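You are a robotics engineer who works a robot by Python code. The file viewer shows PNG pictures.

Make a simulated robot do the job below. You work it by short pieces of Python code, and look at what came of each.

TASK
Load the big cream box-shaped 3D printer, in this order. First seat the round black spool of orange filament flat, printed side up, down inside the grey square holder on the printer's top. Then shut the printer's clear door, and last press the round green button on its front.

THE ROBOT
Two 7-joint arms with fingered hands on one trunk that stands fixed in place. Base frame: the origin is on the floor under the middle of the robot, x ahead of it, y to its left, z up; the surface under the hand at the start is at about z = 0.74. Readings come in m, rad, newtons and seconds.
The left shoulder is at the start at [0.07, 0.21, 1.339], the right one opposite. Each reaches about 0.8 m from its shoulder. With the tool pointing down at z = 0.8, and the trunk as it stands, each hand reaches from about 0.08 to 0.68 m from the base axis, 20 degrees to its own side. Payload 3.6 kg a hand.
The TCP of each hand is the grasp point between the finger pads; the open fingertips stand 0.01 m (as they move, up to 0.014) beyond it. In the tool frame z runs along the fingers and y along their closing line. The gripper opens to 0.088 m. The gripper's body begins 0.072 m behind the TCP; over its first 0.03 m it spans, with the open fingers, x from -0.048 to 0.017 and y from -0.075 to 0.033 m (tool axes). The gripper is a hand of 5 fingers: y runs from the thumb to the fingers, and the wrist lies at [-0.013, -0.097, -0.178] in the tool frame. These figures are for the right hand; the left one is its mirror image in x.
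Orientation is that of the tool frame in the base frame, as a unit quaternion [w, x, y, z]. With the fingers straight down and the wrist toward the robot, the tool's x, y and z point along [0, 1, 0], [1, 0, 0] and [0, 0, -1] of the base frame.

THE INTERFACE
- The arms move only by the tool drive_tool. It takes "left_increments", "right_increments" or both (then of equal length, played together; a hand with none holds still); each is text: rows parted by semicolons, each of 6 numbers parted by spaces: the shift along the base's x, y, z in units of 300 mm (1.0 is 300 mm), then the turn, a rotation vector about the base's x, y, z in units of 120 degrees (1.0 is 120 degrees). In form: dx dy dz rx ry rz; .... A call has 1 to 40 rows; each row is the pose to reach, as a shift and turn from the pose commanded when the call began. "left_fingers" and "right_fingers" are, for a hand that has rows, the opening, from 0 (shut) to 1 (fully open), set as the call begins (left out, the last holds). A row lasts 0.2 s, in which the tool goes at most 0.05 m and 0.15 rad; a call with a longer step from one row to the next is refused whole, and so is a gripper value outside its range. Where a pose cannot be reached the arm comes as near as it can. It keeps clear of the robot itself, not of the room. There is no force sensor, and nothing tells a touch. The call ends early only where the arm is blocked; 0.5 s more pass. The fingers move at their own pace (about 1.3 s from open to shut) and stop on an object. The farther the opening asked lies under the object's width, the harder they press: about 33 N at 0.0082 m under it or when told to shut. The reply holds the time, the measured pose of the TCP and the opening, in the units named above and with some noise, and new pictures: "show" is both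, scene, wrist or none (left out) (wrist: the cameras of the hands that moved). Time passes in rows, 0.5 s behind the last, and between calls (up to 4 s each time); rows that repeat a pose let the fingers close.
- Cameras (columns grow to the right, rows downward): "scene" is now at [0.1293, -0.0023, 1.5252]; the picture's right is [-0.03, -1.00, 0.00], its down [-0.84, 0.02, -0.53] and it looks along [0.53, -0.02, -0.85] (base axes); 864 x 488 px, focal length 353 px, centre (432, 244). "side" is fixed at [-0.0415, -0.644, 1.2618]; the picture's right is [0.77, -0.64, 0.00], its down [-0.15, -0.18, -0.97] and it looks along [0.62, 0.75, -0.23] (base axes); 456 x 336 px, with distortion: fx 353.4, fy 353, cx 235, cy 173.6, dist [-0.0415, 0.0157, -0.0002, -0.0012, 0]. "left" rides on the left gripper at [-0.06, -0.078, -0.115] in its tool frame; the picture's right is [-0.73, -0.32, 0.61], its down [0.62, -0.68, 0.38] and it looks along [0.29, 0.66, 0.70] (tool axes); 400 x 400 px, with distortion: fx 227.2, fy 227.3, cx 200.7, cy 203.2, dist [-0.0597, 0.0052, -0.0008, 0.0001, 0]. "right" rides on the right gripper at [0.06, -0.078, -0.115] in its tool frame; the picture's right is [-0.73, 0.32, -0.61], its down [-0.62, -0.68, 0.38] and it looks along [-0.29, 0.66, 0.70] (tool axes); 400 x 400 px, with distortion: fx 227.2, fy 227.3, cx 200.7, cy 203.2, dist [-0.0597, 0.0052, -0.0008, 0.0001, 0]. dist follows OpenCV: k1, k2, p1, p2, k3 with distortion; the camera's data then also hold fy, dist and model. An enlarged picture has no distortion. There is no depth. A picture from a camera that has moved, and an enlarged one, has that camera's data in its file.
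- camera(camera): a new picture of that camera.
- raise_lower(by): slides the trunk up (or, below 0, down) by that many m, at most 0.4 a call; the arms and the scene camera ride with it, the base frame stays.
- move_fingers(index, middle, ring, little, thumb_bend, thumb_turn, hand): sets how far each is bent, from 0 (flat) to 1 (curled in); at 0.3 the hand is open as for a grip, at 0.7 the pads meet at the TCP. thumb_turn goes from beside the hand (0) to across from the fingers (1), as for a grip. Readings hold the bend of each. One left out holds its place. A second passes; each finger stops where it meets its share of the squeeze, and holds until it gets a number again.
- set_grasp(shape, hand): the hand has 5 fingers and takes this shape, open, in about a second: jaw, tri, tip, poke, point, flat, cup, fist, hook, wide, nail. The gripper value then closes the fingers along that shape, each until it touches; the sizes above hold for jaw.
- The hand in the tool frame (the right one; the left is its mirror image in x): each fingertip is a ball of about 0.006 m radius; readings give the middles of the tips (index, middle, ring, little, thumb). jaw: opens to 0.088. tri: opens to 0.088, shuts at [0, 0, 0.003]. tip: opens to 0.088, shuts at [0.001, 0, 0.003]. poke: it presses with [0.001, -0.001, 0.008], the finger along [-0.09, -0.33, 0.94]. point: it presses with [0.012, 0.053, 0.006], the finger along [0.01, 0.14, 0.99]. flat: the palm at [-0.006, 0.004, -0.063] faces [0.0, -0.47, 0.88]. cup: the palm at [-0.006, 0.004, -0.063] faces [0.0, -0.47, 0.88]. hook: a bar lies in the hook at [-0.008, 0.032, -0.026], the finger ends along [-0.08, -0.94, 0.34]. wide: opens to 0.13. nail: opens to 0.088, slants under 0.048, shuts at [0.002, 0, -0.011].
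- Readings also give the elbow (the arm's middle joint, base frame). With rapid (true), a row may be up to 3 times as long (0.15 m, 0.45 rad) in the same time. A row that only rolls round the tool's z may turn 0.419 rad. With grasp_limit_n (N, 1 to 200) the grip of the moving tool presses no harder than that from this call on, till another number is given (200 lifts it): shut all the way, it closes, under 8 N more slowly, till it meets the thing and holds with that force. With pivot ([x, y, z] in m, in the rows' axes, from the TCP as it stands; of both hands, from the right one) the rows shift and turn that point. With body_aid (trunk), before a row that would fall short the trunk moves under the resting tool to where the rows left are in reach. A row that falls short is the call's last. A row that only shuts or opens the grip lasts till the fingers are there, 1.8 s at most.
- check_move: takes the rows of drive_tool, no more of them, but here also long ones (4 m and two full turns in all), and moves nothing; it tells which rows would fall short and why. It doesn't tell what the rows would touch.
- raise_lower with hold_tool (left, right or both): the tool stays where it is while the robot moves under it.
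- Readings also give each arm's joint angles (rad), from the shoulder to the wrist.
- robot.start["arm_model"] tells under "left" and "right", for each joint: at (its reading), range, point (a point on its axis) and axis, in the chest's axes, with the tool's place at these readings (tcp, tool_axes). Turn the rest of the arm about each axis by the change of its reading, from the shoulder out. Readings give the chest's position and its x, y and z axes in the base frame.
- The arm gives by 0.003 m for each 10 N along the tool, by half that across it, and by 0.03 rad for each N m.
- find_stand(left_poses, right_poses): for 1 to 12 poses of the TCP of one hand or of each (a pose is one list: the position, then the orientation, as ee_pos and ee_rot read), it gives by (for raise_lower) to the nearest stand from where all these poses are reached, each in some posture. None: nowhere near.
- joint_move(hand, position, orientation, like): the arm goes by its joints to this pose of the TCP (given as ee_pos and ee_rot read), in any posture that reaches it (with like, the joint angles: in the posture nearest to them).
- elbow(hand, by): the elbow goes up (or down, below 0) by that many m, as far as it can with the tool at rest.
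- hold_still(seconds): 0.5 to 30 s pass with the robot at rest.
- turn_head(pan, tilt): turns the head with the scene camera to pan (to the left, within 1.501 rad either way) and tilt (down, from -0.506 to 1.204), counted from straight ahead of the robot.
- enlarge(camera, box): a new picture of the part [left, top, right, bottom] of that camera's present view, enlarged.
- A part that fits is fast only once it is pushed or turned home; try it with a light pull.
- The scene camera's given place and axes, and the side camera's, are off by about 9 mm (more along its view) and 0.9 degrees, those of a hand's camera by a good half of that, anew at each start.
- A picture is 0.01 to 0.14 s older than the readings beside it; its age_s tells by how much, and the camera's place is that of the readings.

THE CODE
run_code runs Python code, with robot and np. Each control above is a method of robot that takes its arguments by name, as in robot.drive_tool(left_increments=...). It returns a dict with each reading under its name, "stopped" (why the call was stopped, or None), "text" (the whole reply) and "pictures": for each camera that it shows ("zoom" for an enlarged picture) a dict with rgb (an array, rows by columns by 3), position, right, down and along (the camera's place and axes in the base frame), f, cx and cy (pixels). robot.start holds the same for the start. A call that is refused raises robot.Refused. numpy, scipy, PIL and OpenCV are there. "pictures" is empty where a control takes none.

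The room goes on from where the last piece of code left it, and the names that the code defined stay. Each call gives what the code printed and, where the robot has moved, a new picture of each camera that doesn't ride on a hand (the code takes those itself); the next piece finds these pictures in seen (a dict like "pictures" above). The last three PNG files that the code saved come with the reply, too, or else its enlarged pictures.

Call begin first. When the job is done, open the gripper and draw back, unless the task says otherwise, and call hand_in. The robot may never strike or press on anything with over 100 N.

Request:
begin()

```text
The code runs in /workdir/runs/start0.
t: 0.0
left_ee_pos: [0.4445, 0.1655, 1.3125]
left_ee_rot: [0.0, 0.708, 0.707, 0.0]
left_grip_width: 0.0876
left_shape: jaw
left_bend: [0.3, 0.3, 0.3, 0.3, 0.3, 0.97]
left_fingertips: [[-0.0049, 0.0485, 0.0014], [0.0092, 0.0497, 0.0037], [0.0229, 0.0496, 0.0004], [0.0359, 0.0478, -0.0161], [0.0004, -0.0507, 0.0017]]
left_joint angles: [-0.417, 2.344, 0.819, 2.229, 1.637, -1.072, 1.283]
left_elbow: [0.1801, 0.4173, 1.5424]
right_ee_pos: [0.4379, -0.1795, 1.2655]
right_ee_rot: [0.0, 0.708, 0.707, 0.001]
right_grip_width: 0.0877
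right_shape: jaw
right_bend: [0.3, 0.3, 0.3, 0.3, 0.3, 0.97]
right_fingertips: [[0.0045, 0.0485, 0.002], [-0.0088, 0.0504, 0.0031], [-0.0228, 0.0505, 0.0003], [-0.0358, 0.0479, -0.0162], [0.0008, -0.0496, 0.0003]]
right_joint angles: [-0.412, 2.321, 0.668, 2.335, 1.473, -0.97, 1.389]
right_elbow: [0.1779, -0.4205, 1.5317]
trunk travel left (down, up): [-0.875, 0.065]
chest position: [0.0029, 0.0003, 1.3394]
chest axes: [[1.0, -0.0002, -0.002], [0.0002, 1.0, 0.0], [0.002, 0.0, 1.0]]
head pan, tilt: [-0.028, 1.005]
at 0 s; pictures: scene, side
```

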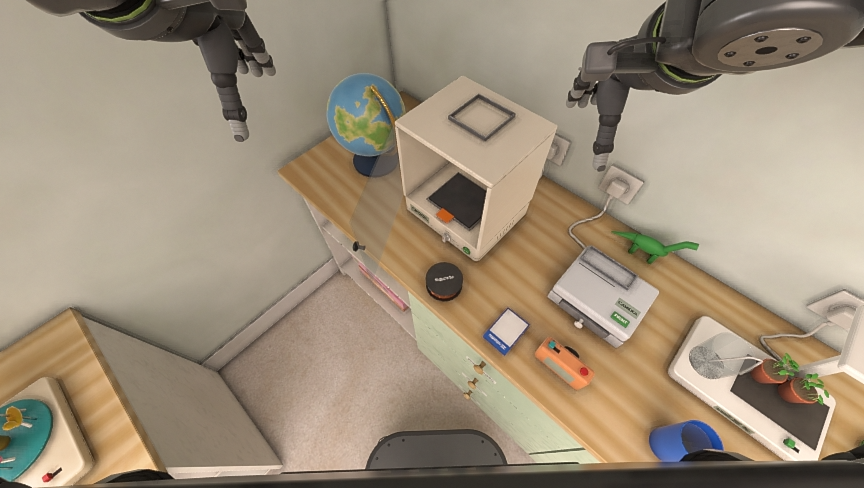

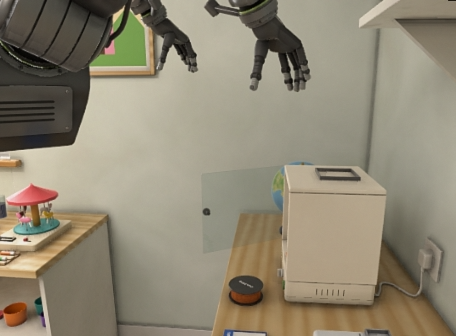

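```python
from PIL import Image
import cv2, json
print(robot.start.keys())
for k,v in robot.start['pictures'].items():
    print(k, {a:b for a,b in v.items() if a!='rgb'})
print(robot.start['arm_model'])
z1=robot.enlarge(camera='scene',box=[330,60,570,320])
z2=robot.enlarge(camera='side',box=[190,150,400,320])
z3=robot.enlarge(camera='scene',box=[400,195,500,310])
for z in (z1,z2,z3):
    v=z['pictures']['zoom']; print(v['rgb'].shape,{a:b for a,b in v.items() if a!='rgb'})
```

```text
dict_keys(['stopped', 'text', 't', 'left_ee_pos', 'left_ee_rot', 'left_grip_width', 'left_shape', 'left_bend', 'left_fingertips', 'left_joint angles', 'left_elbow', 'right_ee_pos', 'right_ee_rot', 'right_grip_width', 'right_shape', 'right_bend', 'right_fingertips', 'right_joint angles', 'right_elbow', 'trunk travel left (down, up)', 'chest position', 'chest axes', 'head pan, tilt', 'pictures', 'arm_model'])
scene {'position': array([ 0.1293, -0.0023,  1.5252]), 'right': array([-0.0282, -0.9996,  0.    ]), 'down': array([-0.8448,  0.0239, -0.5345]), 'along': array([ 0.5343, -0.0151, -0.8451]), 'f': 352.6, 'cx': 432.0, 'cy': 244.0, 'age_s': 0.054}
right {'position': array([ 0.3599, -0.1218,  1.38  ]), 'right': array([ 0.3226, -0.7272,  0.6058]), 'down': array([-0.6822, -0.6224, -0.3837]), 'along': array([ 0.6561, -0.2896, -0.6969]), 'f': 227.2, 'cx': 200.7, 'cy': 203.2, 'fy': 227.3, 'dist': array([-0.0597,  0.0052, -0.0008,  0.0001,  0.    ]), 'model': 'radial', 'age_s': 0.034}
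left {'position': array([0.3665, 0.1049, 1.4292]), 'right': array([-0.3231, -0.7255, -0.6078]), 'down': array([-0.6811,  0.6241, -0.3829]), 'along': array([ 0.657 ,  0.2903, -0.6958]), 'f': 227.2, 'cx': 200.7, 'cy': 203.2, 'fy': 227.3, 'dist': array([-0.0597,  0.0052, -0.0008,  0.0001,  0.    ]), 'model': 'radial', 'age_s': 0.032}
side {'position': array([-0.0415, -0.644 ,  1.2618]), 'right': array([ 0.7664, -0.6424,  0.    ]), 'down': array([-0.1484, -0.177 , -0.973 ]), 'along': array([ 0.625 ,  0.7456, -0.231 ]), 'f': 353.4, 'cx': 235.0, 'cy': 173.6, 'fy': 353.0, 'dist': array([-0.0415,  0.0157, -0.0002, -0.0012,  0.    ]), 'model': 'radial', 'age_s': 0.057}
{'left': {'at': [-0.41783, 2.34433, 0.81926, 2.22844, 1.63625, -1.07146, 1.28282], 'range': [[-1.15192, 2.96706], [-0.40143, 2.56563], [-2.56563, 2.56563], [0.03491, 2.51327], [-2.86234, 2.86234], [-1.41372, 1.41372], [-3.00197, 3.00197]], 'point': [[0.0673, 0.1424, 0.0003], [0.0673, 0.2104, 0.0003], [0.0932, 0.2762, 0.0591], [0.1782, 0.415, 0.2022], [0.2451, 0.344, 0.1991], [0.3419, 0.1774, 0.1535], [0.3752, 0.1774, 0.1096]], 'axis': [[0.0, -1.0, 0.0], [0.9148, 0.0, -0.4038], [-0.2821, -0.7155, -0.6391], [0.4711, 0.477, -0.742], [-0.4889, 0.8413, 0.2304], [-0.7634, -0.2849, -0.5797], [-0.6046, -0.0004, 0.7965]], 'slides': [False, False, False, False, False, False, False], 'tcp': [0.4394, 0.1648, -0.024], 'tool_axes': [[-0.0009, 1.0, -0.0002], [1.0, 0.0009, 0.0036], [0.0036, -0.0002, -1.0]]}, 'right': {'at': [-0.41277, 2.32042, 0.66811, 2.33508, 1.47288, -0.9697, 1.38858], 'range': [[-1.15192, 2.96706], [-0.40143, 2.56563], [-2.56563, 2.56563], [0.03491, 2.51327], [-2.86234, 2.86234], [-1.41372, 1.41372], [-3.00197, 3.00197]], 'point': [[0.0673, -0.1423, 0.0003], [0.0673, -0.2102, 0.0003], [0.0923, -0.2776, 0.0578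], [0.177, -0.4225, 0.1949], [0.2439, -0.3537, 0.1767], [0.3354, -0.1931, 0.1057], [0.3687, -0.1931, 0.062]], 'axis': [[0.0, -1.0, 0.0], [-0.9168, 0.0, 0.3993], [0.272, -0.7319, 0.6248], [-0.3386, 0.5349, 0.7741], [0.462, 0.8112, -0.3584], [0.7827, -0.1829, 0.595], [0.6053, 0.0007, -0.796]], 'slides': [False, False, False, False, False, False, False], 'tcp': [0.433, -0.1803, -0.0717], 'tool_axes': [[0.0009, 1.0, 0.0015], [1.0, -0.0009, 0.0043], [0.0043, 0.0015, -1.0]]}}
(488, 864, 3) {'position': array([ 0.1293, -0.0023,  1.5252]), 'right': array([-0.0282, -0.9996,  0.    ]), 'down': array([-0.8448,  0.0239, -0.5345]), 'along': array([ 0.5343, -0.0151, -0.8451]), 'f': 661.8, 'cx': 398.2, 'cy': 345.4, 'age_s': 0.054}
(334, 456, 3) {'position': array([-0.0415, -0.644 ,  1.2618]), 'right': array([ 0.7664, -0.6424,  0.    ]), 'down': array([-0.1484, -0.177 , -0.973 ]), 'along': array([ 0.625 ,  0.7456, -0.231 ]), 'f': 683.2, 'cx': 109.4, 'cy': 45.9, 'age_s': 0.057}
(488, 864, 3) {'position': array([ 0.1293, -0.0023,  1.5252]), 'right': array([-0.0282, -0.9996,  0.    ]), 'down': array([-0.8448,  0.0239, -0.5345]), 'along': array([ 0.5343, -0.0151, -0.8451]), 'f': 1496.3, 'cx': 355.6, 'cy': 207.9, 'age_s': 0.054}
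at 0 s; pictures: 002_zoom.png, 003_zoom.png, 004_zoom.png
```

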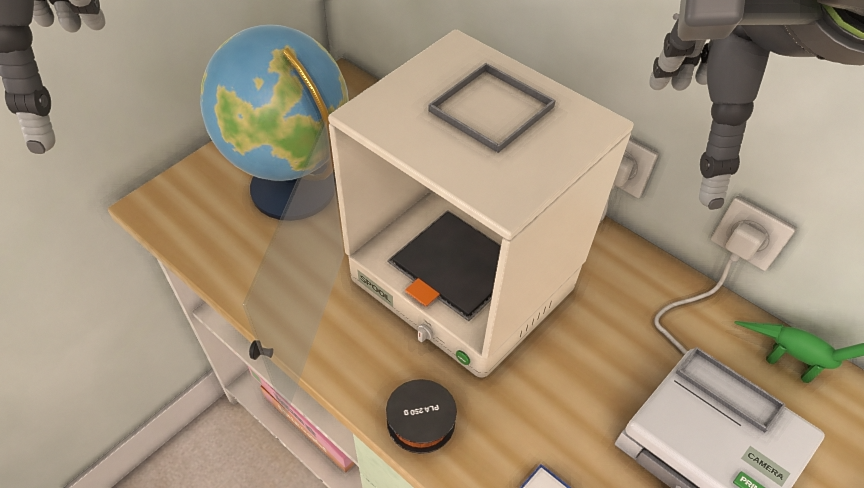

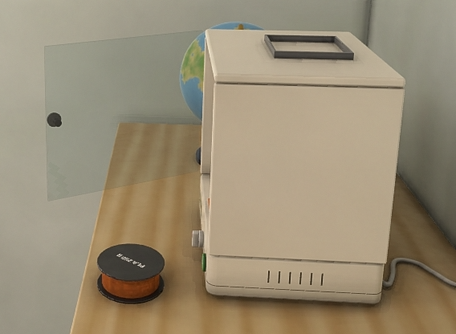

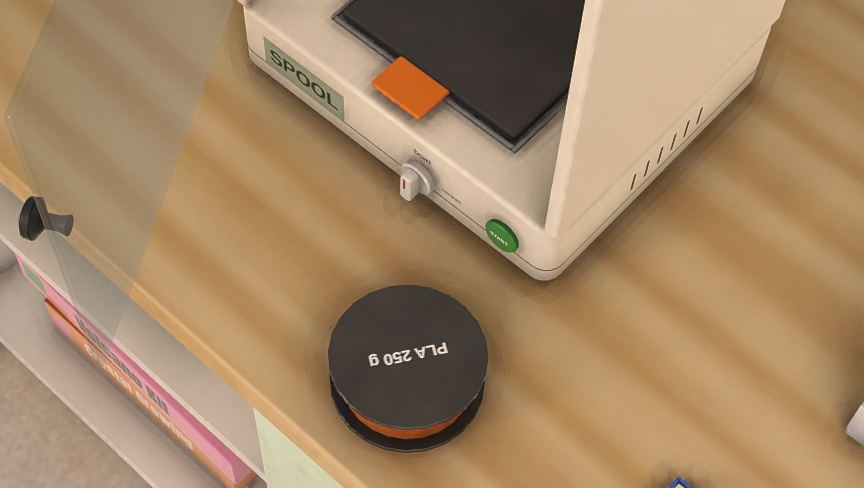

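```python
def ray(p,u,v):
    if 'dist' in p and p.get('dist') is not None:
        K=np.array([[p['f'],0,p['cx']],[0,p.get('fy',p['f']),p['cy']],[0,0,1]])
        x,y=cv2.undistortPoints(np.array([[[u,v]]],float),K,np.array(p['dist']))[0,0]
    else:
        x=(u-p['cx'])/p['f']; y=(v-p['cy'])/p['f']
    d=np.array(p['right'])*x+np.array(p['down'])*y+np.array(p['along'])
    return np.array(p['position']),d/np.linalg.norm(d)
def onz(p,u,v,z):
    o,d=ray(p,u,v); return o+d*(z-o[2])/d[2]
def tri(*obs):
    A=np.zeros((3,3));b=np.zeros(3);R=[]
    for p,u,v in obs:
        o,d=ray(p,u,v);M=np.eye(3)-np.outer(d,d);A+=M;b+=M@o;R.append((o,M))
    X=np.linalg.solve(A,b)
    return X.round(4),[round(float(np.linalg.norm(M@(X-o))),4) for o,M in R]
def proj(p,X):
    d=np.array(X)-p['position']; x=d@p['right']/(d@p['along']); y=d@p['down']/(d@p['along'])
    if p.get('dist') is not None:
        k1,k2,p1,p2,k3=p['dist'];r=x*x+y*y;s=1+k1*r+k2*r*r+k3*r**3
        x,y=x*s+2*p1*x*y+p2*(r+2*x*x), y*s+p1*(r+2*y*y)+2*p2*x*y
    return np.array([x*p['f']+p['cx'],y*p.get('fy',p['f'])+p['cy']])
A,B,C=[z['pictures']['zoom'] for z in (z1,z2,z3)]
print('spool top',tri((A,421,410),(B,131,260)))
print('top FL',tri((A,329,119),(B,206,31)))
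print('top FR',tri((A,507,238),(B,215,80)))
print('top BR',tri((A,633,124),(B,404,83)))
print('top BL',tri((A,457,30),(B,350,32)))
print('hold FL',tri((A,429,107),(B,265,36)))
print('hold FR',tri((A,498,148),(B,275,52)))
print('hold BR',tri((A,555,101),(B,354,53)))
print('hold BL',tri((A,487,63),(B,336,37)))
print('knob',tri((A,255,350),(B,54,120)))
print('button',tri((A,462,357),(B,204,263)))
print('door top',tri((A,245,304),(B,45,45)))
print('door bottom',tri((A,293,404),(B,48,201)))
print('base FR',tri((A,483,378),(B,208,296)))
for n in ('left','right'):
    Image.fromarray(robot.start['pictures'][n]['rgb']).resize((800,800),Image.LANCZOS).save(n+'.png')
```

```text
spool top (array([ 0.5026, -0.041 ,  0.7795]), [0.0013, 0.0013])
top FL (array([0.7403, 0.0569, 1.0376]), [0.0018, 0.0018])
top FR (array([ 0.5622, -0.1213,  1.0326]), [0.0001, 0.0001])
top BR (array([ 0.7182, -0.2775,  1.0363]), [0.0023, 0.0023])
top BL (array([ 0.8969, -0.0972,  1.0407]), [0.0004, 0.0004])
hold FL (array([ 0.7427, -0.0542,  1.0486]), [0.0012, 0.0012])
hold FR (array([ 0.6739, -0.1231,  1.049 ]), [0.0011, 0.0011])
hold BR (array([ 0.7452, -0.1937,  1.0503]), [0.0002, 0.0002])
hold BL (array([ 0.8146, -0.1247,  1.0501]), [0.0005, 0.0005])
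knob (array([0.5092, 0.1406, 0.9226]), [0.0003, 0.0003])
button (array([ 0.5823, -0.099 ,  0.7719]), [0.0025, 0.0025])
door top (array([0.4843, 0.1251, 1.0422]), [0.0015, 0.0015])
door bottom (array([0.4897, 0.1169, 0.8129]), [0.0094, 0.0094])
base FR (array([ 0.5621, -0.1273,  0.7463]), [0.0041, 0.0041])
at 0 s; pictures: left.png, right.png
```

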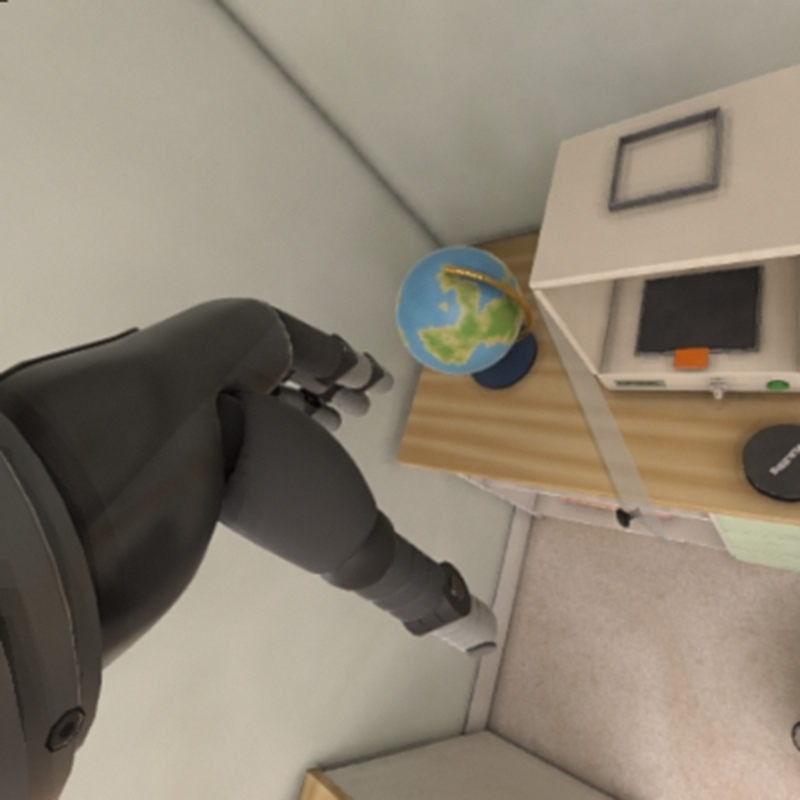

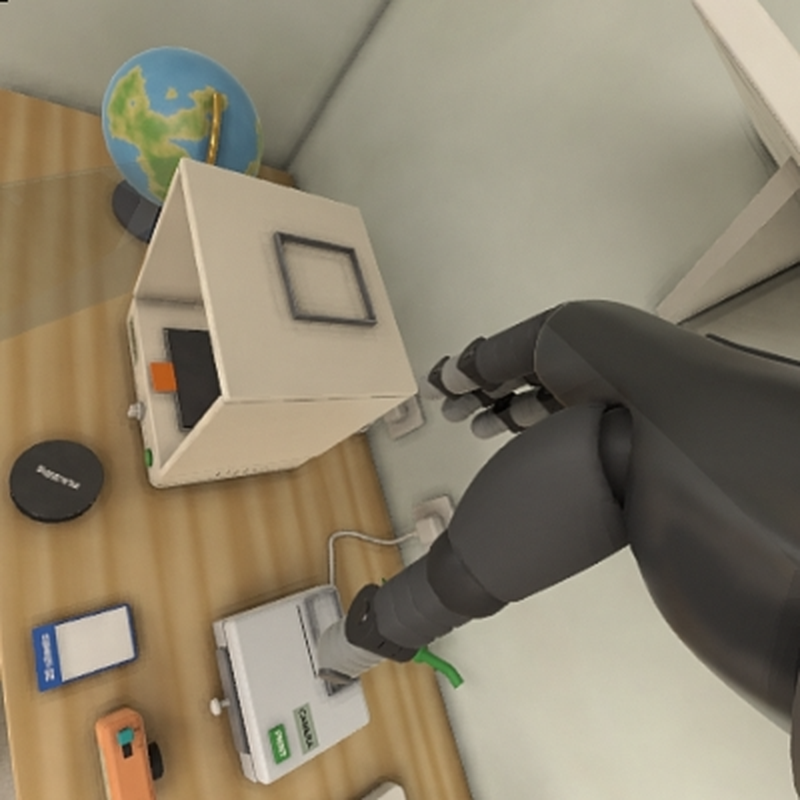

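```python
from scipy.spatial.transform import Rotation as Rot
def q2R(q): return Rot.from_quat([q[1],q[2],q[3],q[0]])
def R2q(R):
    q=R.as_quat(); return [float(q[3]),float(q[0]),float(q[1]),float(q[2])]
DOWN=Rot.from_matrix(np.array([[0,1,0],[1,0,0],[0,0,-1]]).T)
def Rz(d): return Rot.from_euler('z',d,degrees=True)
def Ry(d): return Rot.from_euler('y',d,degrees=True)
def Rx(d): return Rot.from_euler('x',d,degrees=True)
cmd={h:[np.array(robot.start[h+'_ee_pos']),q2R(robot.start[h+'_ee_rot'])] for h in('left','right')}
last=robot.start
def rows_for(h,wps,step=0.04,astep=0.12):
    p0,R0=cmd[h]; rows=[]; pp,Rp=p0,R0
    for p,R in wps:
        p=np.array(p,float); R=Rp if R is None else R
        rv=(R*Rp.inv()).as_rotvec()
        n=max(1,int(np.ceil(max(np.linalg.norm(p-pp)/step,np.linalg.norm(rv)/astep))))
        for i in range(1,n+1):
            pi=pp+(p-pp)*i/n; Ri=Rot.from_rotvec(rv*i/n)*Rp
            rows.append(list((pi-p0)/0.3)+list((Ri*R0.inv()).as_rotvec()/np.radians(120)))
        pp,Rp=p,R
    return rows,pp,Rp
def fmt(rows): return '; '.join(' '.join('%.5f'%x for x in r) for r in rows)
def rep(r,h):
    print(h,'t',r['t'],'pos',r[h+'_ee_pos'],'rot',r[h+'_ee_rot'],'w',r[h+'_grip_width'],'stopped',r['stopped'])
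    print('   joints',r[h+'_joint angles'],'elbow',r[h+'_elbow'],'chest',r['chest position'])
def go(h,wps,step=0.04,astep=0.12,fingers=None,hold=0,show='none',**kw):
    global last
    rows,p,R=rows_for(h,wps,step,astep); rows+= [rows[-1]]*hold
    assert len(rows)<=40,len(rows)
    a={h+'_increments':fmt(rows)}
    if fingers is not None: a[h+'_fingers']=fingers
    if show!='none': a['show']=show
    r=robot.drive_tool(**a,**kw); last=r
    m=np.array(r[h+'_ee_pos']); 
    if r['stopped'] or np.linalg.norm(m-p)>0.01:
        print('!!!',r['text']); cmd[h]=[m,q2R(r[h+'_ee_rot'])]
    else: cmd[h]=[p,R]
    rep(r,h); print('   err',(m-p).round(4),np.degrees((q2R(r[h+'_ee_rot'])*R.inv()).as_rotvec()).round(2))
    return r
def chk(h,wps):
    rows,p,R=rows_for(h,wps,0.1,0.3)
    print(robot.check_move(**{h+'_increments':fmt(rows)})['text'])
def sync(r,h): cmd[h]=[np.array(r[h+'_ee_pos']),q2R(r[h+'_ee_rot'])]
L0,R0_=robot.start['pictures']['left'],robot.start['pictures']['right']
print('spool',tri((A,421,410),(B,131,260),(R0_,57/2,477/2)))
print('hold FL',tri((A,429,107),(B,265,36),(R0_,276/2,233/2),(L0,610/2,211/2)))
print('hold FR',tri((A,498,148),(B,275,52),(R0_,297/2,321/2),(L0,720/2,188/2)))
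print('hold BR',tri((A,555,101),(B,354,53),(R0_,377/2,324/2),(L0,721/2,108/2)))
print('hold BL',tri((A,487,63),(B,336,37),(R0_,354/2,248/2),(L0,617/2,139/2)))
for u,v in((329,357),(488,357),(408,285),(408,429)): print(onz(C,u,v,0.78))
for yaw in (0,20,-20,45):
    q=R2q(Rz(yaw)*DOWN)
    print(yaw,robot.find_stand(right_poses=[[0.744,-0.124,1.07]+q,[0.744,-0.124,1.12]+q])['text'])
    print(yaw,robot.find_stand(right_poses=[[0.503,-0.041,0.765]+q,[0.503,-0.041,0.85]+q])['text'])
```

```text
spool (array([ 0.5029, -0.0379,  0.7788]), [0.0038, 0.0015, 0.0047])
hold FL (array([ 0.746 , -0.0511,  1.0463]), [0.0031, 0.0025, 0.0011, 0.0028])
hold FR (array([ 0.674 , -0.1221,  1.0466]), [0.001, 0.0033, 0.0035, 0.0033])
hold BR (array([ 0.7482, -0.1918,  1.048 ]), [0.0026, 0.0017, 0.003, 0.003])
hold BL (array([ 0.821 , -0.1208,  1.0473]), [0.0052, 0.0009, 0.0026, 0.0037])
[0.50309467 0.00189036 0.78      ]
[ 0.50060897 -0.08621996  0.78      ]
[ 0.54755414 -0.04403658  0.78      ]
[ 0.45870872 -0.03985848  0.78      ]
0 by: None
0 by: -0.1
20 by: None
20 by: -0.1
-20 by: None
-20 by: -0.2
45 by: None
45 by: -0.1
at 0 s; pictures: scene, side
```

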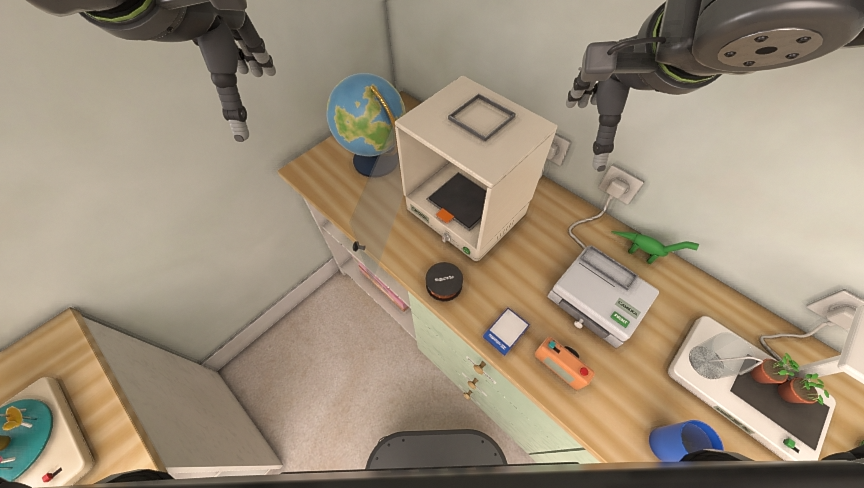

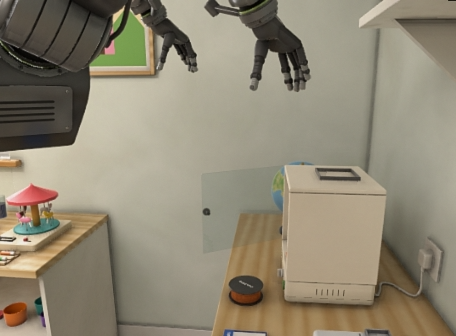

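```python
import time
def ori(yaw,tx=0,ty=0):
    # tx: fingers lean toward tool +y ; ty: lean toward tool -x
    return Rz(yaw)*DOWN*Rx(-tx)*Ry(-ty)
print(ori(0,10).as_matrix().round(2)); print(ori(90,0,20).as_matrix().round(2))
t0=time.time()
for yaw,tx,ty in [(0,5,0),(0,10,0),(0,15,0),(10,8,0),(20,5,10),(30,0,15),(30,5,15),(45,0,20),(45,0,30),(60,0,30),(90,0,30),(-30,0,-15),(-45,0,-25)]:
    q=R2q(ori(yaw,tx,ty))
    a=robot.find_stand(right_poses=[[0.747,-0.122,1.065]+q,[0.747,-0.122,1.11]+q])['text']
    b=robot.find_stand(right_poses=[[0.503,-0.041,0.765]+q,[0.503,-0.041,0.85]+q])['text']
    print(yaw,tx,ty,a,b,round(time.time()-t0))
```

```text
[[ 0.    0.98  0.17]
 [ 1.    0.    0.  ]
 [ 0.    0.17 -0.98]]
[[-0.94  0.    0.34]
 [ 0.    1.   -0.  ]
 [-0.34  0.   -0.94]]
0 5 0 by: None by: -0.1 0
0 10 0 by: -0.1 by: -0.1 1
0 15 0 by: -0.1 by: -0.1 1
10 8 0 by: -0.1 by: -0.1 1
20 5 10 by: None by: -0.1 1
30 0 15 by: None by: -0.1 2
30 5 15 by: -0.1 by: -0.1 2
45 0 20 by: None by: -0.1 2
45 0 30 by: -0.1 by: -0.1 3
60 0 30 by: -0.1 by: -0.1 3
90 0 30 by: None by: -0.1 3
-30 0 -15 by: None by: -0.1 4
-45 0 -25 by: -0.1 by: -0.1 4
at 0 s; pictures: scene, side
```

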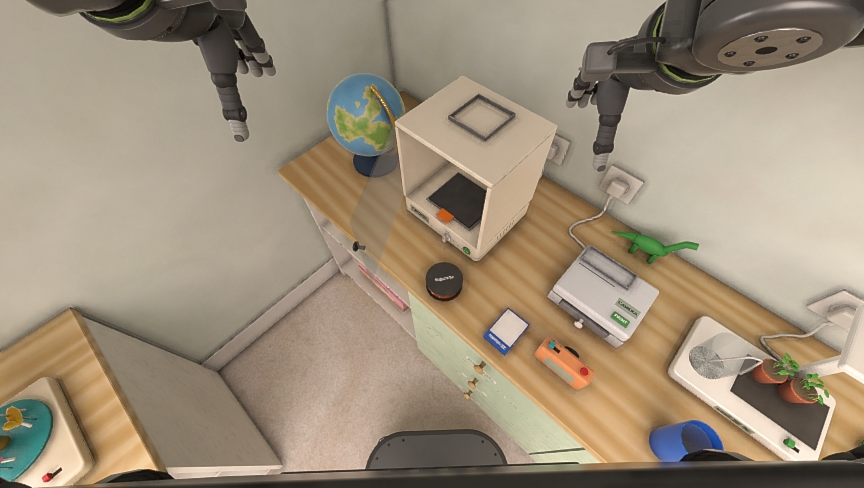

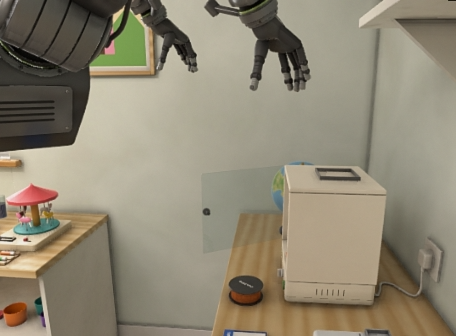

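```python
AM=robot.start['arm_model']
def fk(h,q):
    m=AM[h]; R=Rot.identity(); t=np.zeros(3); pts=[]
    for i in range(7):
        p=np.array(m['point'][i]); a=np.array(m['axis'][i]); a=a/np.linalg.norm(a)
        pts.append(R.apply(p)+t)
        Ri=Rot.from_rotvec(a*(q[i]-m['at'][i])); ti=p-Ri.apply(p)
        t=R.apply(ti)+t; R=R*Ri
    return R.apply(m['tcp'])+t, R*Rot.from_matrix(np.array(m['tool_axes']).T), np.array(pts)
q=list(AM['right']['at'])
for e in (0.035,0.2,0.3,0.4,0.5,0.6,0.8):
    q[3]=e; p,R,pts=fk('right',q); print(e,np.linalg.norm(pts[5]-pts[1]).round(4), R.inv().apply(pts[5]-p).round(3))
for yaw,tx in[(0,0),(0,5),(5,5),(10,5),(5,8),(5,10),(5,12)]:
    w=np.array([0.747,-0.122,1.07])+ori(yaw,tx).apply([-0.013,-0.097,-0.178]); print(yaw,tx,w.round(3),np.linalg.norm(w[:2]-[0.07,-0.21]).round(4))
r=robot.set_grasp(shape='wide',hand='right'); print(r['right_grip_width'],r['right_fingertips'],r['right_bend'])
for f in (0.85,0.68,0.6):
    r=go('right',[(cmd['right'][0],None)],fingers=f,hold=2); print(f,r['right_grip_width'],r['right_fingertips'],r['right_bend'])
    z=robot.enlarge(camera='side',box=[210,0,350,110])
```

```text
0.035 0.599 [-0.013 -0.097 -0.178]
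0.2 0.6009 [-0.013 -0.097 -0.178]
0.3 0.6 [-0.013 -0.097 -0.178]
0.4 0.5977 [-0.013 -0.097 -0.178]
0.5 0.5939 [-0.013 -0.097 -0.178]
0.6 0.5886 [-0.013 -0.097 -0.178]
0.8 0.5735 [-0.013 -0.097 -0.178]
0 0 [ 0.65  -0.135  1.248] 0.5848
0 5 [ 0.635 -0.135  1.239] 0.5698
5 5 [ 0.636 -0.145  1.239] 0.5702
10 5 [ 0.639 -0.154  1.239] 0.5715
5 8 [ 0.628 -0.145  1.233] 0.5615
5 10 [ 0.622 -0.146  1.228] 0.5559
5 12 [ 0.617 -0.146  1.224] 0.5504
0.1288 [[0.0052, 0.0707, -0.0116], [-0.0087, 0.0708, -0.0099], [-0.0234, 0.0693, -0.0122], [-0.0381, 0.0614, -0.0274], [-0.0003, -0.0695, -0.0127]] [0.12, 0.15, 0.15, 0.04, 0.0, 1.0]
right t 3.0 pos [0.4374, -0.1795, 1.2655] rot [0.0, 0.708, 0.707, 0.001] w 0.1101 stopped None
   joints [-0.412, 2.32, 0.668, 2.337, 1.475, -0.97, 1.388] elbow [0.1779, -0.4205, 1.5317] chest [0.0029, 0.0003, 1.3394]
   err [-0.0005  0.      0.    ] [0. 0. 0.]
0.85 0.1101 [[0.0049, 0.0614, -0.0052], [-0.0094, 0.0607, -0.0027], [-0.0236, 0.062, -0.0064], [-0.037, 0.0581, -0.0232], [0.0, -0.0613, -0.0044]] [0.22, 0.22, 0.2, 0.14, 0.0, 1.0]
right t 4.5 pos [0.4367, -0.18, 1.267] rot [0.0, 0.708, 0.707, 0.001] w 0.0821 stopped None
   joints [-0.408, 2.32, 0.668, 2.339, 1.477, -0.972, 1.388] elbow [0.1776, -0.4223, 1.5346] chest [0.0029, 0.0003, 1.3394]
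   err [-0.0012 -0.0005  0.0015] [0. 0. 0.]
0.68 0.0821 [[0.005, 0.0486, 0.0021], [-0.0088, 0.0501, 0.0034], [-0.0228, 0.0508, 0.0007], [-0.0354, 0.0495, -0.0169], [-0.0001, -0.0494, 0.0011]] [0.3, 0.3, 0.3, 0.3, 0.35, 0.97]
right t 6.5 pos [0.4367, -0.18, 1.267] rot [0.0, 0.708, 0.707, 0.001] w 0.0804 stopped None
   joints [-0.408, 2.32, 0.668, 2.339, 1.477, -0.972, 1.388] elbow [0.1776, -0.4223, 1.5346] chest [0.0029, 0.0003, 1.3394]
   err [-0.0012 -0.0005  0.0015] [0. 0. 0.]
0.6 0.0804 [[0.0045, 0.0459, 0.0044], [-0.0084, 0.0447, 0.0022], [-0.0234, 0.0468, -0.0011], [-0.0348, 0.0442, -0.0138], [0.0001, -0.0458, 0.0029]] [0.33, 0.34, 0.34, 0.36, 0.33, 0.98]
at 6 s; pictures: scene, side, 043_zoom.png, 045_zoom.png, 047_zoom.png
```

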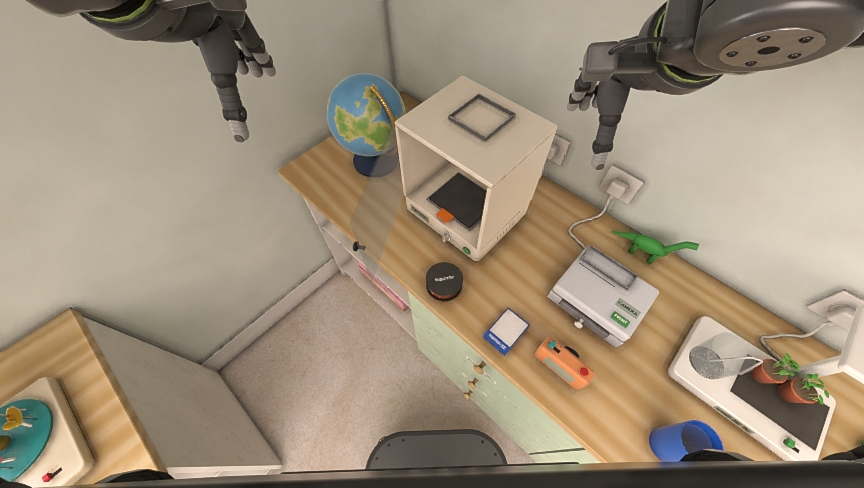

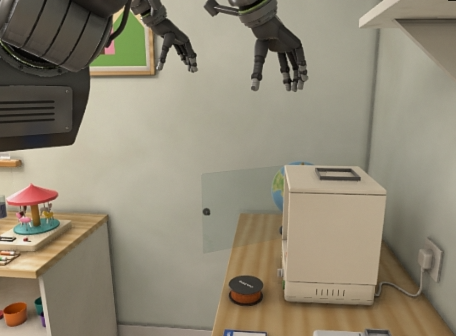

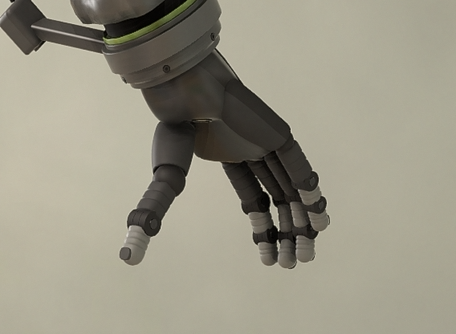

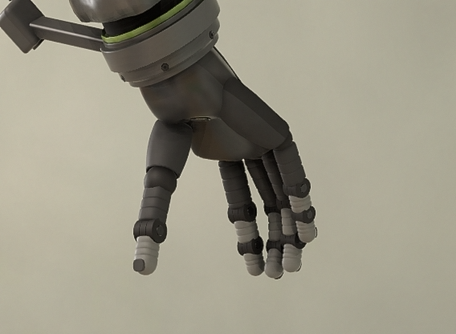

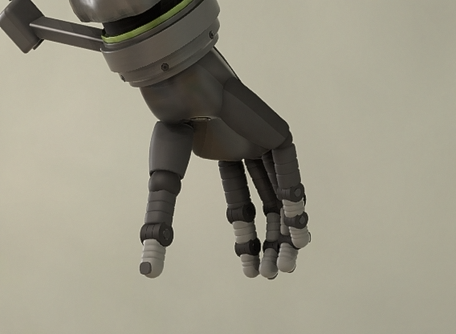

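```python
r=robot.raise_lower(by=-0.1); sync(r,'left'); sync(r,'right'); rep(r,'right'); rep(r,'left')
for yaw,tx in[(5,4),(5,6),(5,8),(5,10)]:
    print(yaw,tx); chk('right',[([0.6,-0.14,1.15],ori(yaw,tx)),([0.747,-0.122,1.11],None),([0.747,-0.122,1.065],None)])
chk('right',[([0.48,-0.06,1.1],ori(45,7)),([0.503,-0.04,0.85],None),([0.503,-0.04,0.765],None)])
```

```text
right t 8.3 pos [0.4357, -0.1814, 1.1667] rot [0.0, 0.708, 0.707, 0.001] w 0.0807 stopped None
   joints [-0.41, 2.318, 0.672, 2.337, 1.478, -0.974, 1.386] elbow [0.1797, -0.4196, 1.4347] chest [0.0014, 0.0006, 1.2386]
left t 8.3 pos [0.444, 0.1651, 1.2144] rot [0.0, 0.708, 0.707, 0.0] w 0.0876 stopped None
   joints [-0.417, 2.346, 0.82, 2.227, 1.639, -1.072, 1.281] elbow [0.1828, 0.4151, 1.4412] chest [0.0014, 0.0006, 1.2386]
5 4
right hand would fall short: row 3, 4, 5 (row 3: joint 1, 2 at its end (1 is at the shoulder); short by 0.03 m and 0.0 rad; another posture of the arm reaches the last pose; with body_aid the robot looks for a place from which the rows are in reach)
right fingertips at the last pose, as now bent (base frame): [[0.793, -0.112, 1.064], [0.794, -0.126, 1.065], [0.796, -0.14, 1.068], [0.794, -0.152, 1.081], [0.703, -0.125, 1.058]]
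5 6
right hand would fall short: row 3, 4, 5 (row 3: joint 1, 2 at its end (1 is at the shoulder); short by 0.025 m and 0.0 rad; another posture of the arm reaches the last pose; with body_aid the robot looks for a place from which the rows are in reach)
right fingertips at the last pose, as now bent (base frame): [[0.793, -0.112, 1.065], [0.794, -0.126, 1.066], [0.796, -0.14, 1.069], [0.793, -0.152, 1.083], [0.703, -0.125, 1.057]]
5 8
right hand would fall short: row 3, 4, 5 (row 3: joint 1, 2 at its end (1 is at the shoulder); short by 0.02 m and 0.0 rad; another posture of the arm reaches the last pose; with body_aid the robot looks for a place from which the rows are in reach)
right fingertips at the last pose, as now bent (base frame): [[0.793, -0.112, 1.067], [0.794, -0.126, 1.068], [0.796, -0.14, 1.071], [0.793, -0.152, 1.084], [0.703, -0.125, 1.055]]
5 10
right hand would fall short: row 3, 4, 5 (row 3: joint 1, 2 at its end (1 is at the shoulder); short by 0.015 m and 0.0 rad; another posture of the arm reaches the last pose; with body_aid the robot looks for a place from which the rows are in reach)
right fingertips at the last pose, as now bent (base frame): [[0.793, -0.112, 1.068], [0.794, -0.126, 1.069], [0.795, -0.14, 1.072], [0.792, -0.152, 1.086], [0.704, -0.125, 1.053]]
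right hand would fall short: row 5, 6, 7 (row 5: joint 1, 2 at its end (1 is at the shoulder); short by 0.06 m and 0.0 rad; another posture of the arm reaches the last pose; with body_aid the robot looks for a place from which the rows are in reach)
right fingertips at the last pose, as now bent (base frame): [[0.532, -0.004, 0.766], [0.542, -0.013, 0.767], [0.553, -0.023, 0.77], [0.559, -0.034, 0.784], [0.472, -0.071, 0.756]]
at 8 s; pictures: scene, side
```

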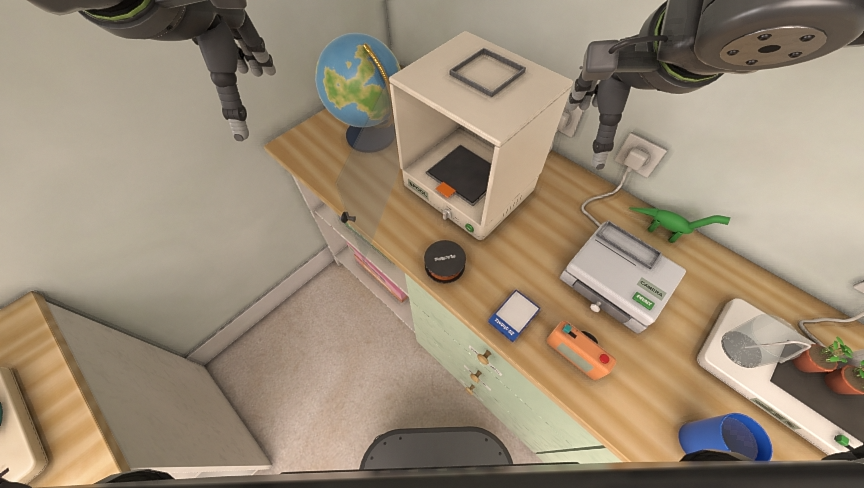

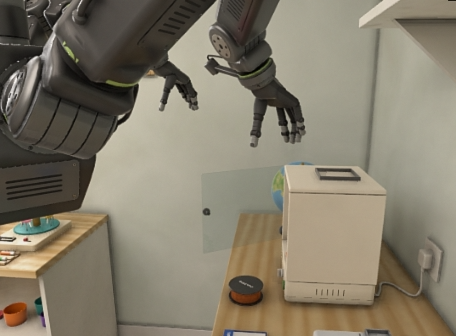

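```python
from scipy.optimize import least_squares
def ik(h,p,R,q0,chest,w=0.01):
    rg=np.array(AM[h]['range']); p=np.array(p)-np.array(chest)
    def f(q):
        P,Rr,_=fk(h,q); return np.r_[(P-p)*10,(Rr*R.inv()).as_rotvec()*2,w*(q-q0)]
    s=least_squares(f,np.clip(q0,rg[:,0]+1e-3,rg[:,1]-1e-3),bounds=(rg[:,0],rg[:,1]),max_nfev=60)
    return s.x,np.linalg.norm(s.fun[:6]),fk(h,s.x)[2][3]+chest
def enum(h,p,R,chest,n=25):
    rg=np.array(AM[h]['range']); rng=np.random.default_rng(0); out=[]
    for i in range(n):
        q,e,el=ik(h,p,R,rng.uniform(rg[:,0],rg[:,1]),chest,0.002)
        if e<0.01: out.append((q,el,np.min(np.minimum(q-rg[:,0],rg[:,1]-q))))
    out.sort(key=lambda o:o[1][2])
    for q,el,m in out: print(q.round(2),el.round(2),round(m,2))
ch=np.array([0.002,0,1.239])
print('place');enum('right',[0.747,-0.122,1.07],ori(5,7),ch)
print('pick');enum('right',[0.503,-0.04,0.765],ori(45,7),ch)
print('now');enum('right',[0.436,-0.18,1.167],ori(0,0),ch)
```

```text
place
[ 1.13 -0.09 -0.08  0.89  0.   -1.25  0.04] [ 0.36 -0.18  1.14] 0.16
[ 1.15  0.02 -0.32  0.89  0.2  -1.24  0.16] [ 0.36 -0.21  1.14] 0.18
[ 1.27  0.2  -0.81  0.89  0.59 -1.15  0.39] [ 0.37 -0.25  1.17] 0.27
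[ 1.28  0.21 -0.86  0.89  0.63 -1.14  0.41] [ 0.37 -0.25  1.17] 0.28
[ 1.44  0.3  -1.28  0.89 -2.2   1.01 -2.58] [ 0.37 -0.27  1.21] 0.41
[ 1.61  0.31 -1.69  0.89 -1.91  0.86 -2.48] [ 0.37 -0.28  1.25] 0.52
[ 1.77  0.26 -2.08  0.89 -1.61  0.69 -2.44] [ 0.37 -0.27  1.28] 0.49
[ 1.77  0.26 -2.08  0.89 -1.6   0.69 -2.44] [ 0.37 -0.27  1.28] 0.49
[ 1.85  0.21 -2.31  0.89 -1.38  0.59 -2.45] [ 0.37 -0.25  1.3 ] 0.26
[ 1.9  -0.4   2.47  0.89 -1.91 -0.53 -0.58] [ 0.35 -0.11  1.31] 0.0
[ 1.9  -0.4   2.47  0.89  1.23  0.53  2.56] [ 0.35 -0.11  1.31] 0.0
[ 1.9  -0.4   2.47  0.89  1.23  0.53  2.56] [ 0.35 -0.11  1.31] 0.0
[ 1.92 -0.37  2.57  0.89 -2.03 -0.49 -0.54] [ 0.35 -0.11  1.32] 0.0
[ 1.92 -0.37  2.57  0.89  1.11  0.49  2.6 ] [ 0.35 -0.11  1.32] 0.0
[ 1.91  0.13 -2.53  0.89  2.02 -0.49  0.63] [ 0.37 -0.23  1.32] 0.03
pick
[ 0.15 -0.02 -0.23  1.48  0.47 -1.   -0.68] [ 0.14 -0.2   0.94] 0.38
[ 0.18  0.08 -0.34  1.48  0.52 -0.95 -0.57] [ 0.15 -0.22  0.94] 0.47
[ 0.23  0.2  -0.5   1.48  0.57 -0.88 -0.42] [ 0.16 -0.26  0.95] 0.54
[ 0.14 -0.35  0.16  1.48 -2.86  1.13  2.09] [ 0.14 -0.11  0.96] 0.0
[ 0.29  0.28 -0.63  1.48 -2.54  0.82  2.84] [ 0.18 -0.28  0.96] 0.16
[ 0.38  0.38 -0.81  1.48 -2.51  0.74  3.  ] [ 0.2  -0.3   0.98] 0.0
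[ 0.66  0.53 -1.26  1.48 -2.52  0.56 -2.87] [ 0.25 -0.34  1.02] 0.13
[ 0.78  0.55 -1.45  1.48 -2.56  0.49 -2.69] [ 0.27 -0.35  1.04] 0.3
[ 0.78  0.55 -1.46  1.48 -2.56  0.49 -2.68] [ 0.27 -0.35  1.05] 0.3
[ 0.88  0.56 -1.6   1.48  0.52 -0.44  0.63] [ 0.28 -0.35  1.06] 0.96
[ 0.94  0.55 -1.69  1.48 -2.66  0.42 -2.41] [ 0.29 -0.35  1.07] 0.2
[ 1.    0.54 -1.79  1.48  0.42 -0.39  0.87] [ 0.3  -0.34  1.08] 0.78
[ 1.29  0.42 -2.25  1.48 -0.07 -0.34  1.72] [ 0.34 -0.31  1.14] 0.31
now
[ 2.1   1.05 -1.74  2.33 -1.8   1.41 -1.84] [ 0.23 -0.46  1.32] 0.0
[ 2.1   1.05 -1.74  2.33  1.34 -1.41  1.3 ] [ 0.23 -0.46  1.32] 0.0
[ 2.1   1.05 -1.74  2.33  1.34 -1.41  1.3 ] [ 0.23 -0.46  1.32] 0.0
[ 2.27  1.02 -1.93  2.33 -1.77  1.32 -1.82] [ 0.22 -0.46  1.35] 0.09
[-0.83  2.13  1.15  2.33  1.38 -1.29  1.33] [ 0.21 -0.46  1.36] 0.12
[ 2.33  1.01 -2.01  2.33  1.38 -1.28  1.33] [ 0.21 -0.46  1.36] 0.13
[-0.52  2.25  0.8   2.33 -1.7   1.08 -1.77] [ 0.19 -0.44  1.41] 0.19
[ 2.65  0.88 -2.38  2.33 -1.69  1.05 -1.77] [ 0.19 -0.43  1.42] 0.18
[-0.23  2.57  0.41  2.33  1.58 -0.68  1.4 ] [ 0.15 -0.37  1.49] 0.0
at 8 s; pictures: none, as the robot has not moved
```

```python
r=robot.turn_head(pan=-0.9,tilt=0.35); H1=r['pictures']['scene']; Image.fromarray(H1['rgb']).save('h1.png')
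r=robot.turn_head(pan=0.7,tilt=0.5); H2=r['pictures']['scene']; Image.fromarray(H2['rgb']).save('h2.png')
r=robot.turn_head(pan=-0.03,tilt=0.9)
S0=robot.start['pictures']['scene']; D0=robot.start['pictures']['side']
for u,v in ((279,172),(420,298),(590,452)): print('front edge',onz(S0,u,v,0.74))
for u,v in ((560,185),(680,255),(790,325)): print('back edge',onz(S0,u,v,0.74))
```

```text
front edge [0.89645426 0.43915099 0.74      ]
front edge [0.47310987 0.01682649 0.74      ]
front edge [ 0.14507503 -0.30606803  0.74      ]
back edge [ 0.82073169 -0.39920187  0.74      ]
back edge [ 0.57403852 -0.65597188  0.74      ]
back edge [ 0.38208531 -0.83344273  0.74      ]
at 13 s; pictures: scene, side, h1.png, h2.png
```

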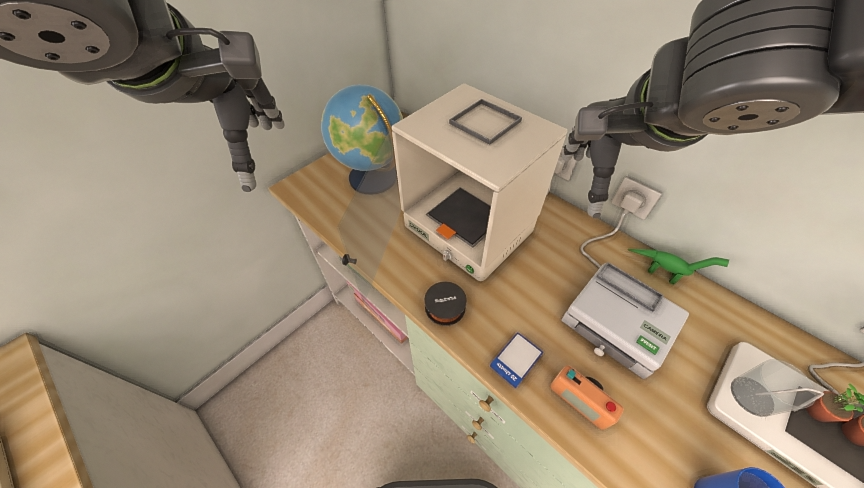

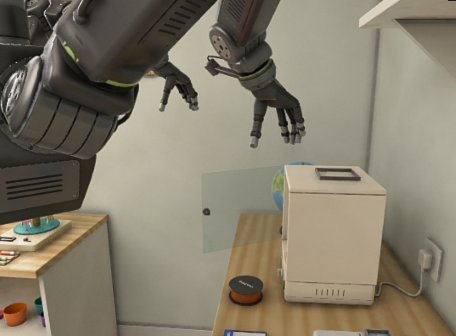

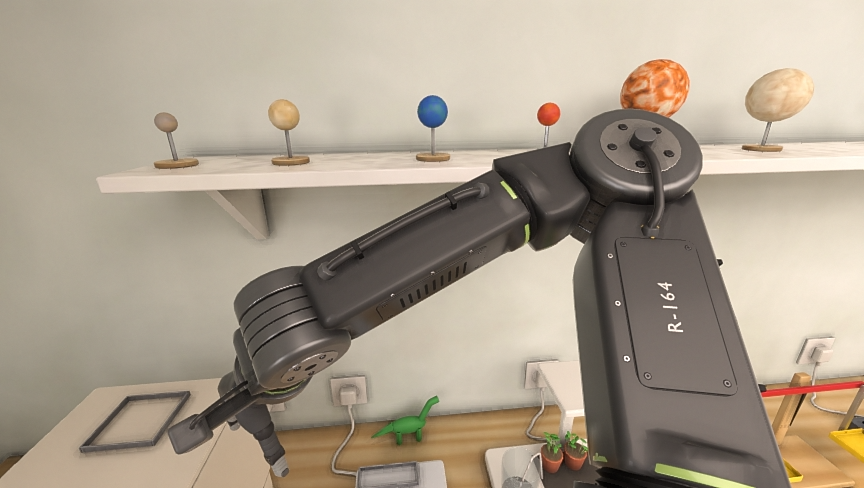

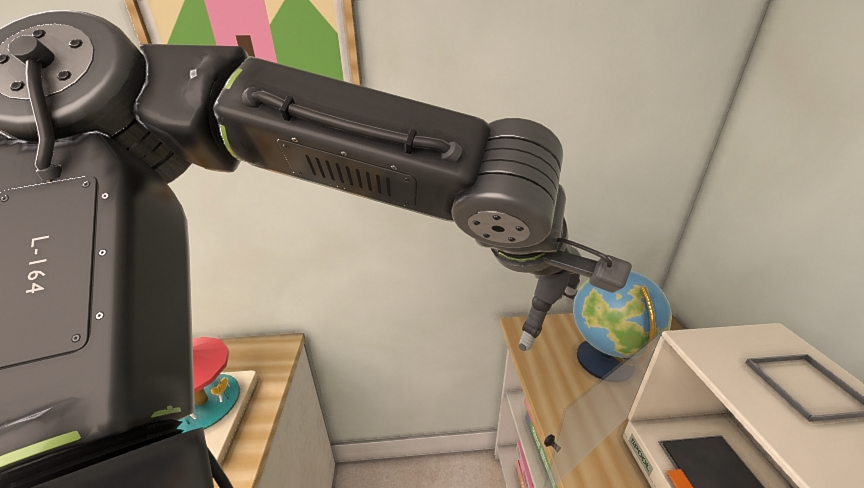

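```python
print('shelf',tri((H1,97,178),(D0,359,18)))
qn=np.array(r['right_joint angles']); print(qn)
for P,R,q0 in (([0.45,-0.15,1.12],ori(20,10),[1.7,0.8,-1.7,2.1,1.2,-1.1,1.0]),([0.42,-0.12,1.05],ori(30,7),[1.5,0.8,-1.7,2.1,1.0,-1.0,1.0])):
    qg,e,el=ik('right',P,R,np.array(q0),ch); print(qg.round(2),e,el.round(2))
    for s in np.linspace(0,1,9):
        p,Rr,pts=fk('right',qn+(qg-qn)*s); print('  ',(p+ch).round(2),(pts[5]+ch).round(2),(pts[3]+ch).round(2))
```

```text
shelf (array([ 0.7203, -0.1705,  1.4175]), [0.0055, 0.0055])
[-0.412  2.318  0.67   2.339  1.475 -0.972  1.389]
[ 1.77  1.13 -1.64  2.41  1.01 -1.13  1.09] 3.94455146066356e-05 [ 0.22 -0.48  1.27]
   [ 0.43 -0.18  1.17] [ 0.34 -0.19  1.34] [ 0.18 -0.42  1.43]
   [ 0.44 -0.26  1.18] [ 0.33 -0.26  1.35] [ 0.12 -0.46  1.42]
   [ 0.43 -0.31  1.18] [ 0.31 -0.31  1.35] [ 0.08 -0.49  1.38]
   [ 0.43 -0.33  1.17] [ 0.3  -0.34  1.33] [ 0.06 -0.5   1.33]
   [ 0.43 -0.32  1.15] [ 0.3  -0.34  1.3 ] [ 0.07 -0.52  1.28]
   [ 0.44 -0.28  1.13] [ 0.32 -0.33  1.29] [ 0.1  -0.52  1.25]
   [ 0.45 -0.23  1.12] [ 0.33 -0.29  1.28] [ 0.14 -0.51  1.23]
   [ 0.45 -0.18  1.12] [ 0.34 -0.25  1.28] [ 0.19 -0.5   1.24]
   [ 0.45 -0.15  1.12] [ 0.34 -0.21  1.28] [ 0.22 -0.48  1.27]
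[ 1.55  1.09 -1.66  2.45  0.84 -1.04  1.04] 3.653077109531803e-05 [ 0.24 -0.47  1.23]
   [ 0.43 -0.18  1.17] [ 0.34 -0.19  1.34] [ 0.18 -0.42  1.43]
   [ 0.44 -0.26  1.17] [ 0.33 -0.26  1.35] [ 0.13 -0.46  1.41]
   [ 0.43 -0.31  1.16] [ 0.32 -0.31  1.33] [ 0.09 -0.49  1.37]
   [ 0.42 -0.33  1.14] [ 0.31 -0.34  1.3 ] [ 0.07 -0.51  1.33]
   [ 0.42 -0.31  1.11] [ 0.31 -0.34  1.27] [ 0.08 -0.52  1.28]
   [ 0.43 -0.27  1.08] [ 0.32 -0.32  1.25] [ 0.1  -0.52  1.24]
   [ 0.43 -0.21  1.07] [ 0.33 -0.28  1.23] [ 0.14 -0.51  1.21]
   [ 0.43 -0.16  1.06] [ 0.33 -0.23  1.22] [ 0.19 -0.49  1.21]
   [ 0.42 -0.12  1.05] [ 0.32 -0.19  1.21] [ 0.24 -0.47  1.23]
at 13 s; pictures: none, as the robot has not moved
```

```python
P,R=[0.45,-0.15,1.12],ori(20,10)
qg,e,el=ik('right',P,R,np.array([1.7,0.8,-1.7,2.1,1.2,-1.1,1.0]),ch)
r=robot.joint_move(hand='right',position=P,orientation=R2q(R),like=[float(x) for x in qg]); rep(r,'right'); cmd['right']=[np.array(P),R]
for yaw,tx in[(5,2),(5,4),(5,6),(5,8)]:
    print(yaw,tx); chk('right',[([0.6,-0.14,1.15],ori(yaw,tx)),([0.747,-0.122,1.11],None),([0.747,-0.122,1.065],None)])
chk('right',[([0.46,-0.06,1.05],ori(45,7)),([0.503,-0.04,0.85],None),([0.503,-0.04,0.765],None)])
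```

```text
right t 17.0 pos [0.4497, -0.1506, 1.1201] rot [0.049, 0.572, 0.816, 0.071] w 0.0807 stopped None
   joints [1.737, 1.134, -1.585, 2.419, 1.018, -1.152, 1.082] elbow [0.2256, -0.4742, 1.2612] chest [0.0019, -0.0003, 1.2387]
5 2
every row is in reach
right fingertips at the last pose, as now bent (base frame): [[0.792, -0.113, 1.063], [0.793, -0.127, 1.064], [0.795, -0.141, 1.067], [0.793, -0.153, 1.081], [0.701, -0.126, 1.06]]
5 4
every row is in reach
right fingertips at the last pose, as now bent (base frame): [[0.792, -0.113, 1.064], [0.793, -0.127, 1.065], [0.795, -0.141, 1.068], [0.793, -0.153, 1.082], [0.701, -0.126, 1.059]]
5 6
every row is in reach
right fingertips at the last pose, as now bent (base frame): [[0.792, -0.113, 1.066], [0.793, -0.127, 1.067], [0.795, -0.141, 1.07], [0.792, -0.153, 1.084], [0.702, -0.126, 1.057]]
5 8
every row is in reach
right fingertips at the last pose, as now bent (base frame): [[0.792, -0.113, 1.067], [0.793, -0.127, 1.068], [0.794, -0.141, 1.071], [0.792, -0.153, 1.085], [0.702, -0.126, 1.056]]
every row is in reach
right fingertips at the last pose, as now bent (base frame): [[0.531, -0.005, 0.767], [0.541, -0.015, 0.768], [0.552, -0.024, 0.771], [0.557, -0.035, 0.784], [0.471, -0.072, 0.756]]
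at 17 s; pictures: scene, side
```

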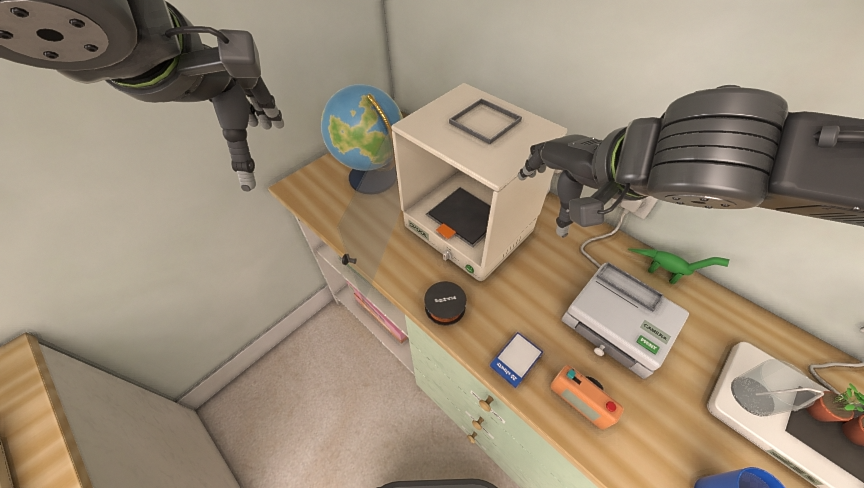

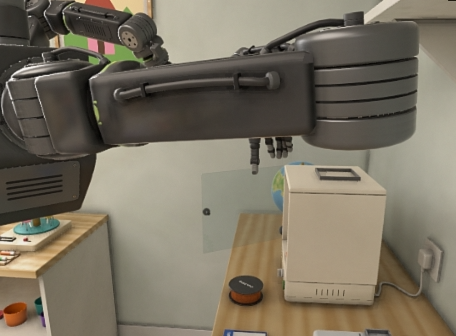

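```python
def snap(cam,name=None,scale=2):
    p=robot.camera(camera=cam)['pictures'][cam]
    if name: 
        im=Image.fromarray(p['rgb']); im.resize((im.width*scale,im.height*scale),Image.LANCZOS).save(name+'.png')
    return p
def zoom(cam,box,name=None):
    p=robot.enlarge(camera=cam,box=[int(b) for b in box])['pictures']['zoom']
    if name: Image.fromarray(p['rgb']).save(name+'.png')
    return p
r=go('right',[([0.55,-0.15,1.14],ori(5,4)),([0.66,-0.15,1.13],None)],fingers=1.0,hold=2)
W1=snap('right','w1')
r=go('right',[([0.745,-0.122,1.11],None)],step=0.03,hold=2)
W2=snap('right','w2')
```

```text
right t 19.0 pos [0.6586, -0.1486, 1.1307] rot [0.023, 0.676, 0.736, 0.023] w 0.13 stopped None
   joints [1.773, 0.621, -1.672, 1.457, 1.21, -1.1, 0.862] elbow [0.3306, -0.368, 1.2881] chest [0.003, 0.0002, 1.2374]
   err [-0.0014  0.0014  0.0007] [-0.18  0.26 -0.14]
right t 20.5 pos [0.7452, -0.1218, 1.1097] rot [0.023, 0.676, 0.736, 0.023] w 0.13 stopped None
   joints [1.665, 0.286, -1.609, 0.827, 1.292, -0.993, 0.552] elbow [0.3723, -0.2676, 1.2642] chest [0.0032, 0.0004, 1.2374]
   err [ 0.0002  0.0002 -0.0003] [-0.18  0.26 -0.14]
at 20 s; pictures: scene, side, w1.png, w2.png
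```

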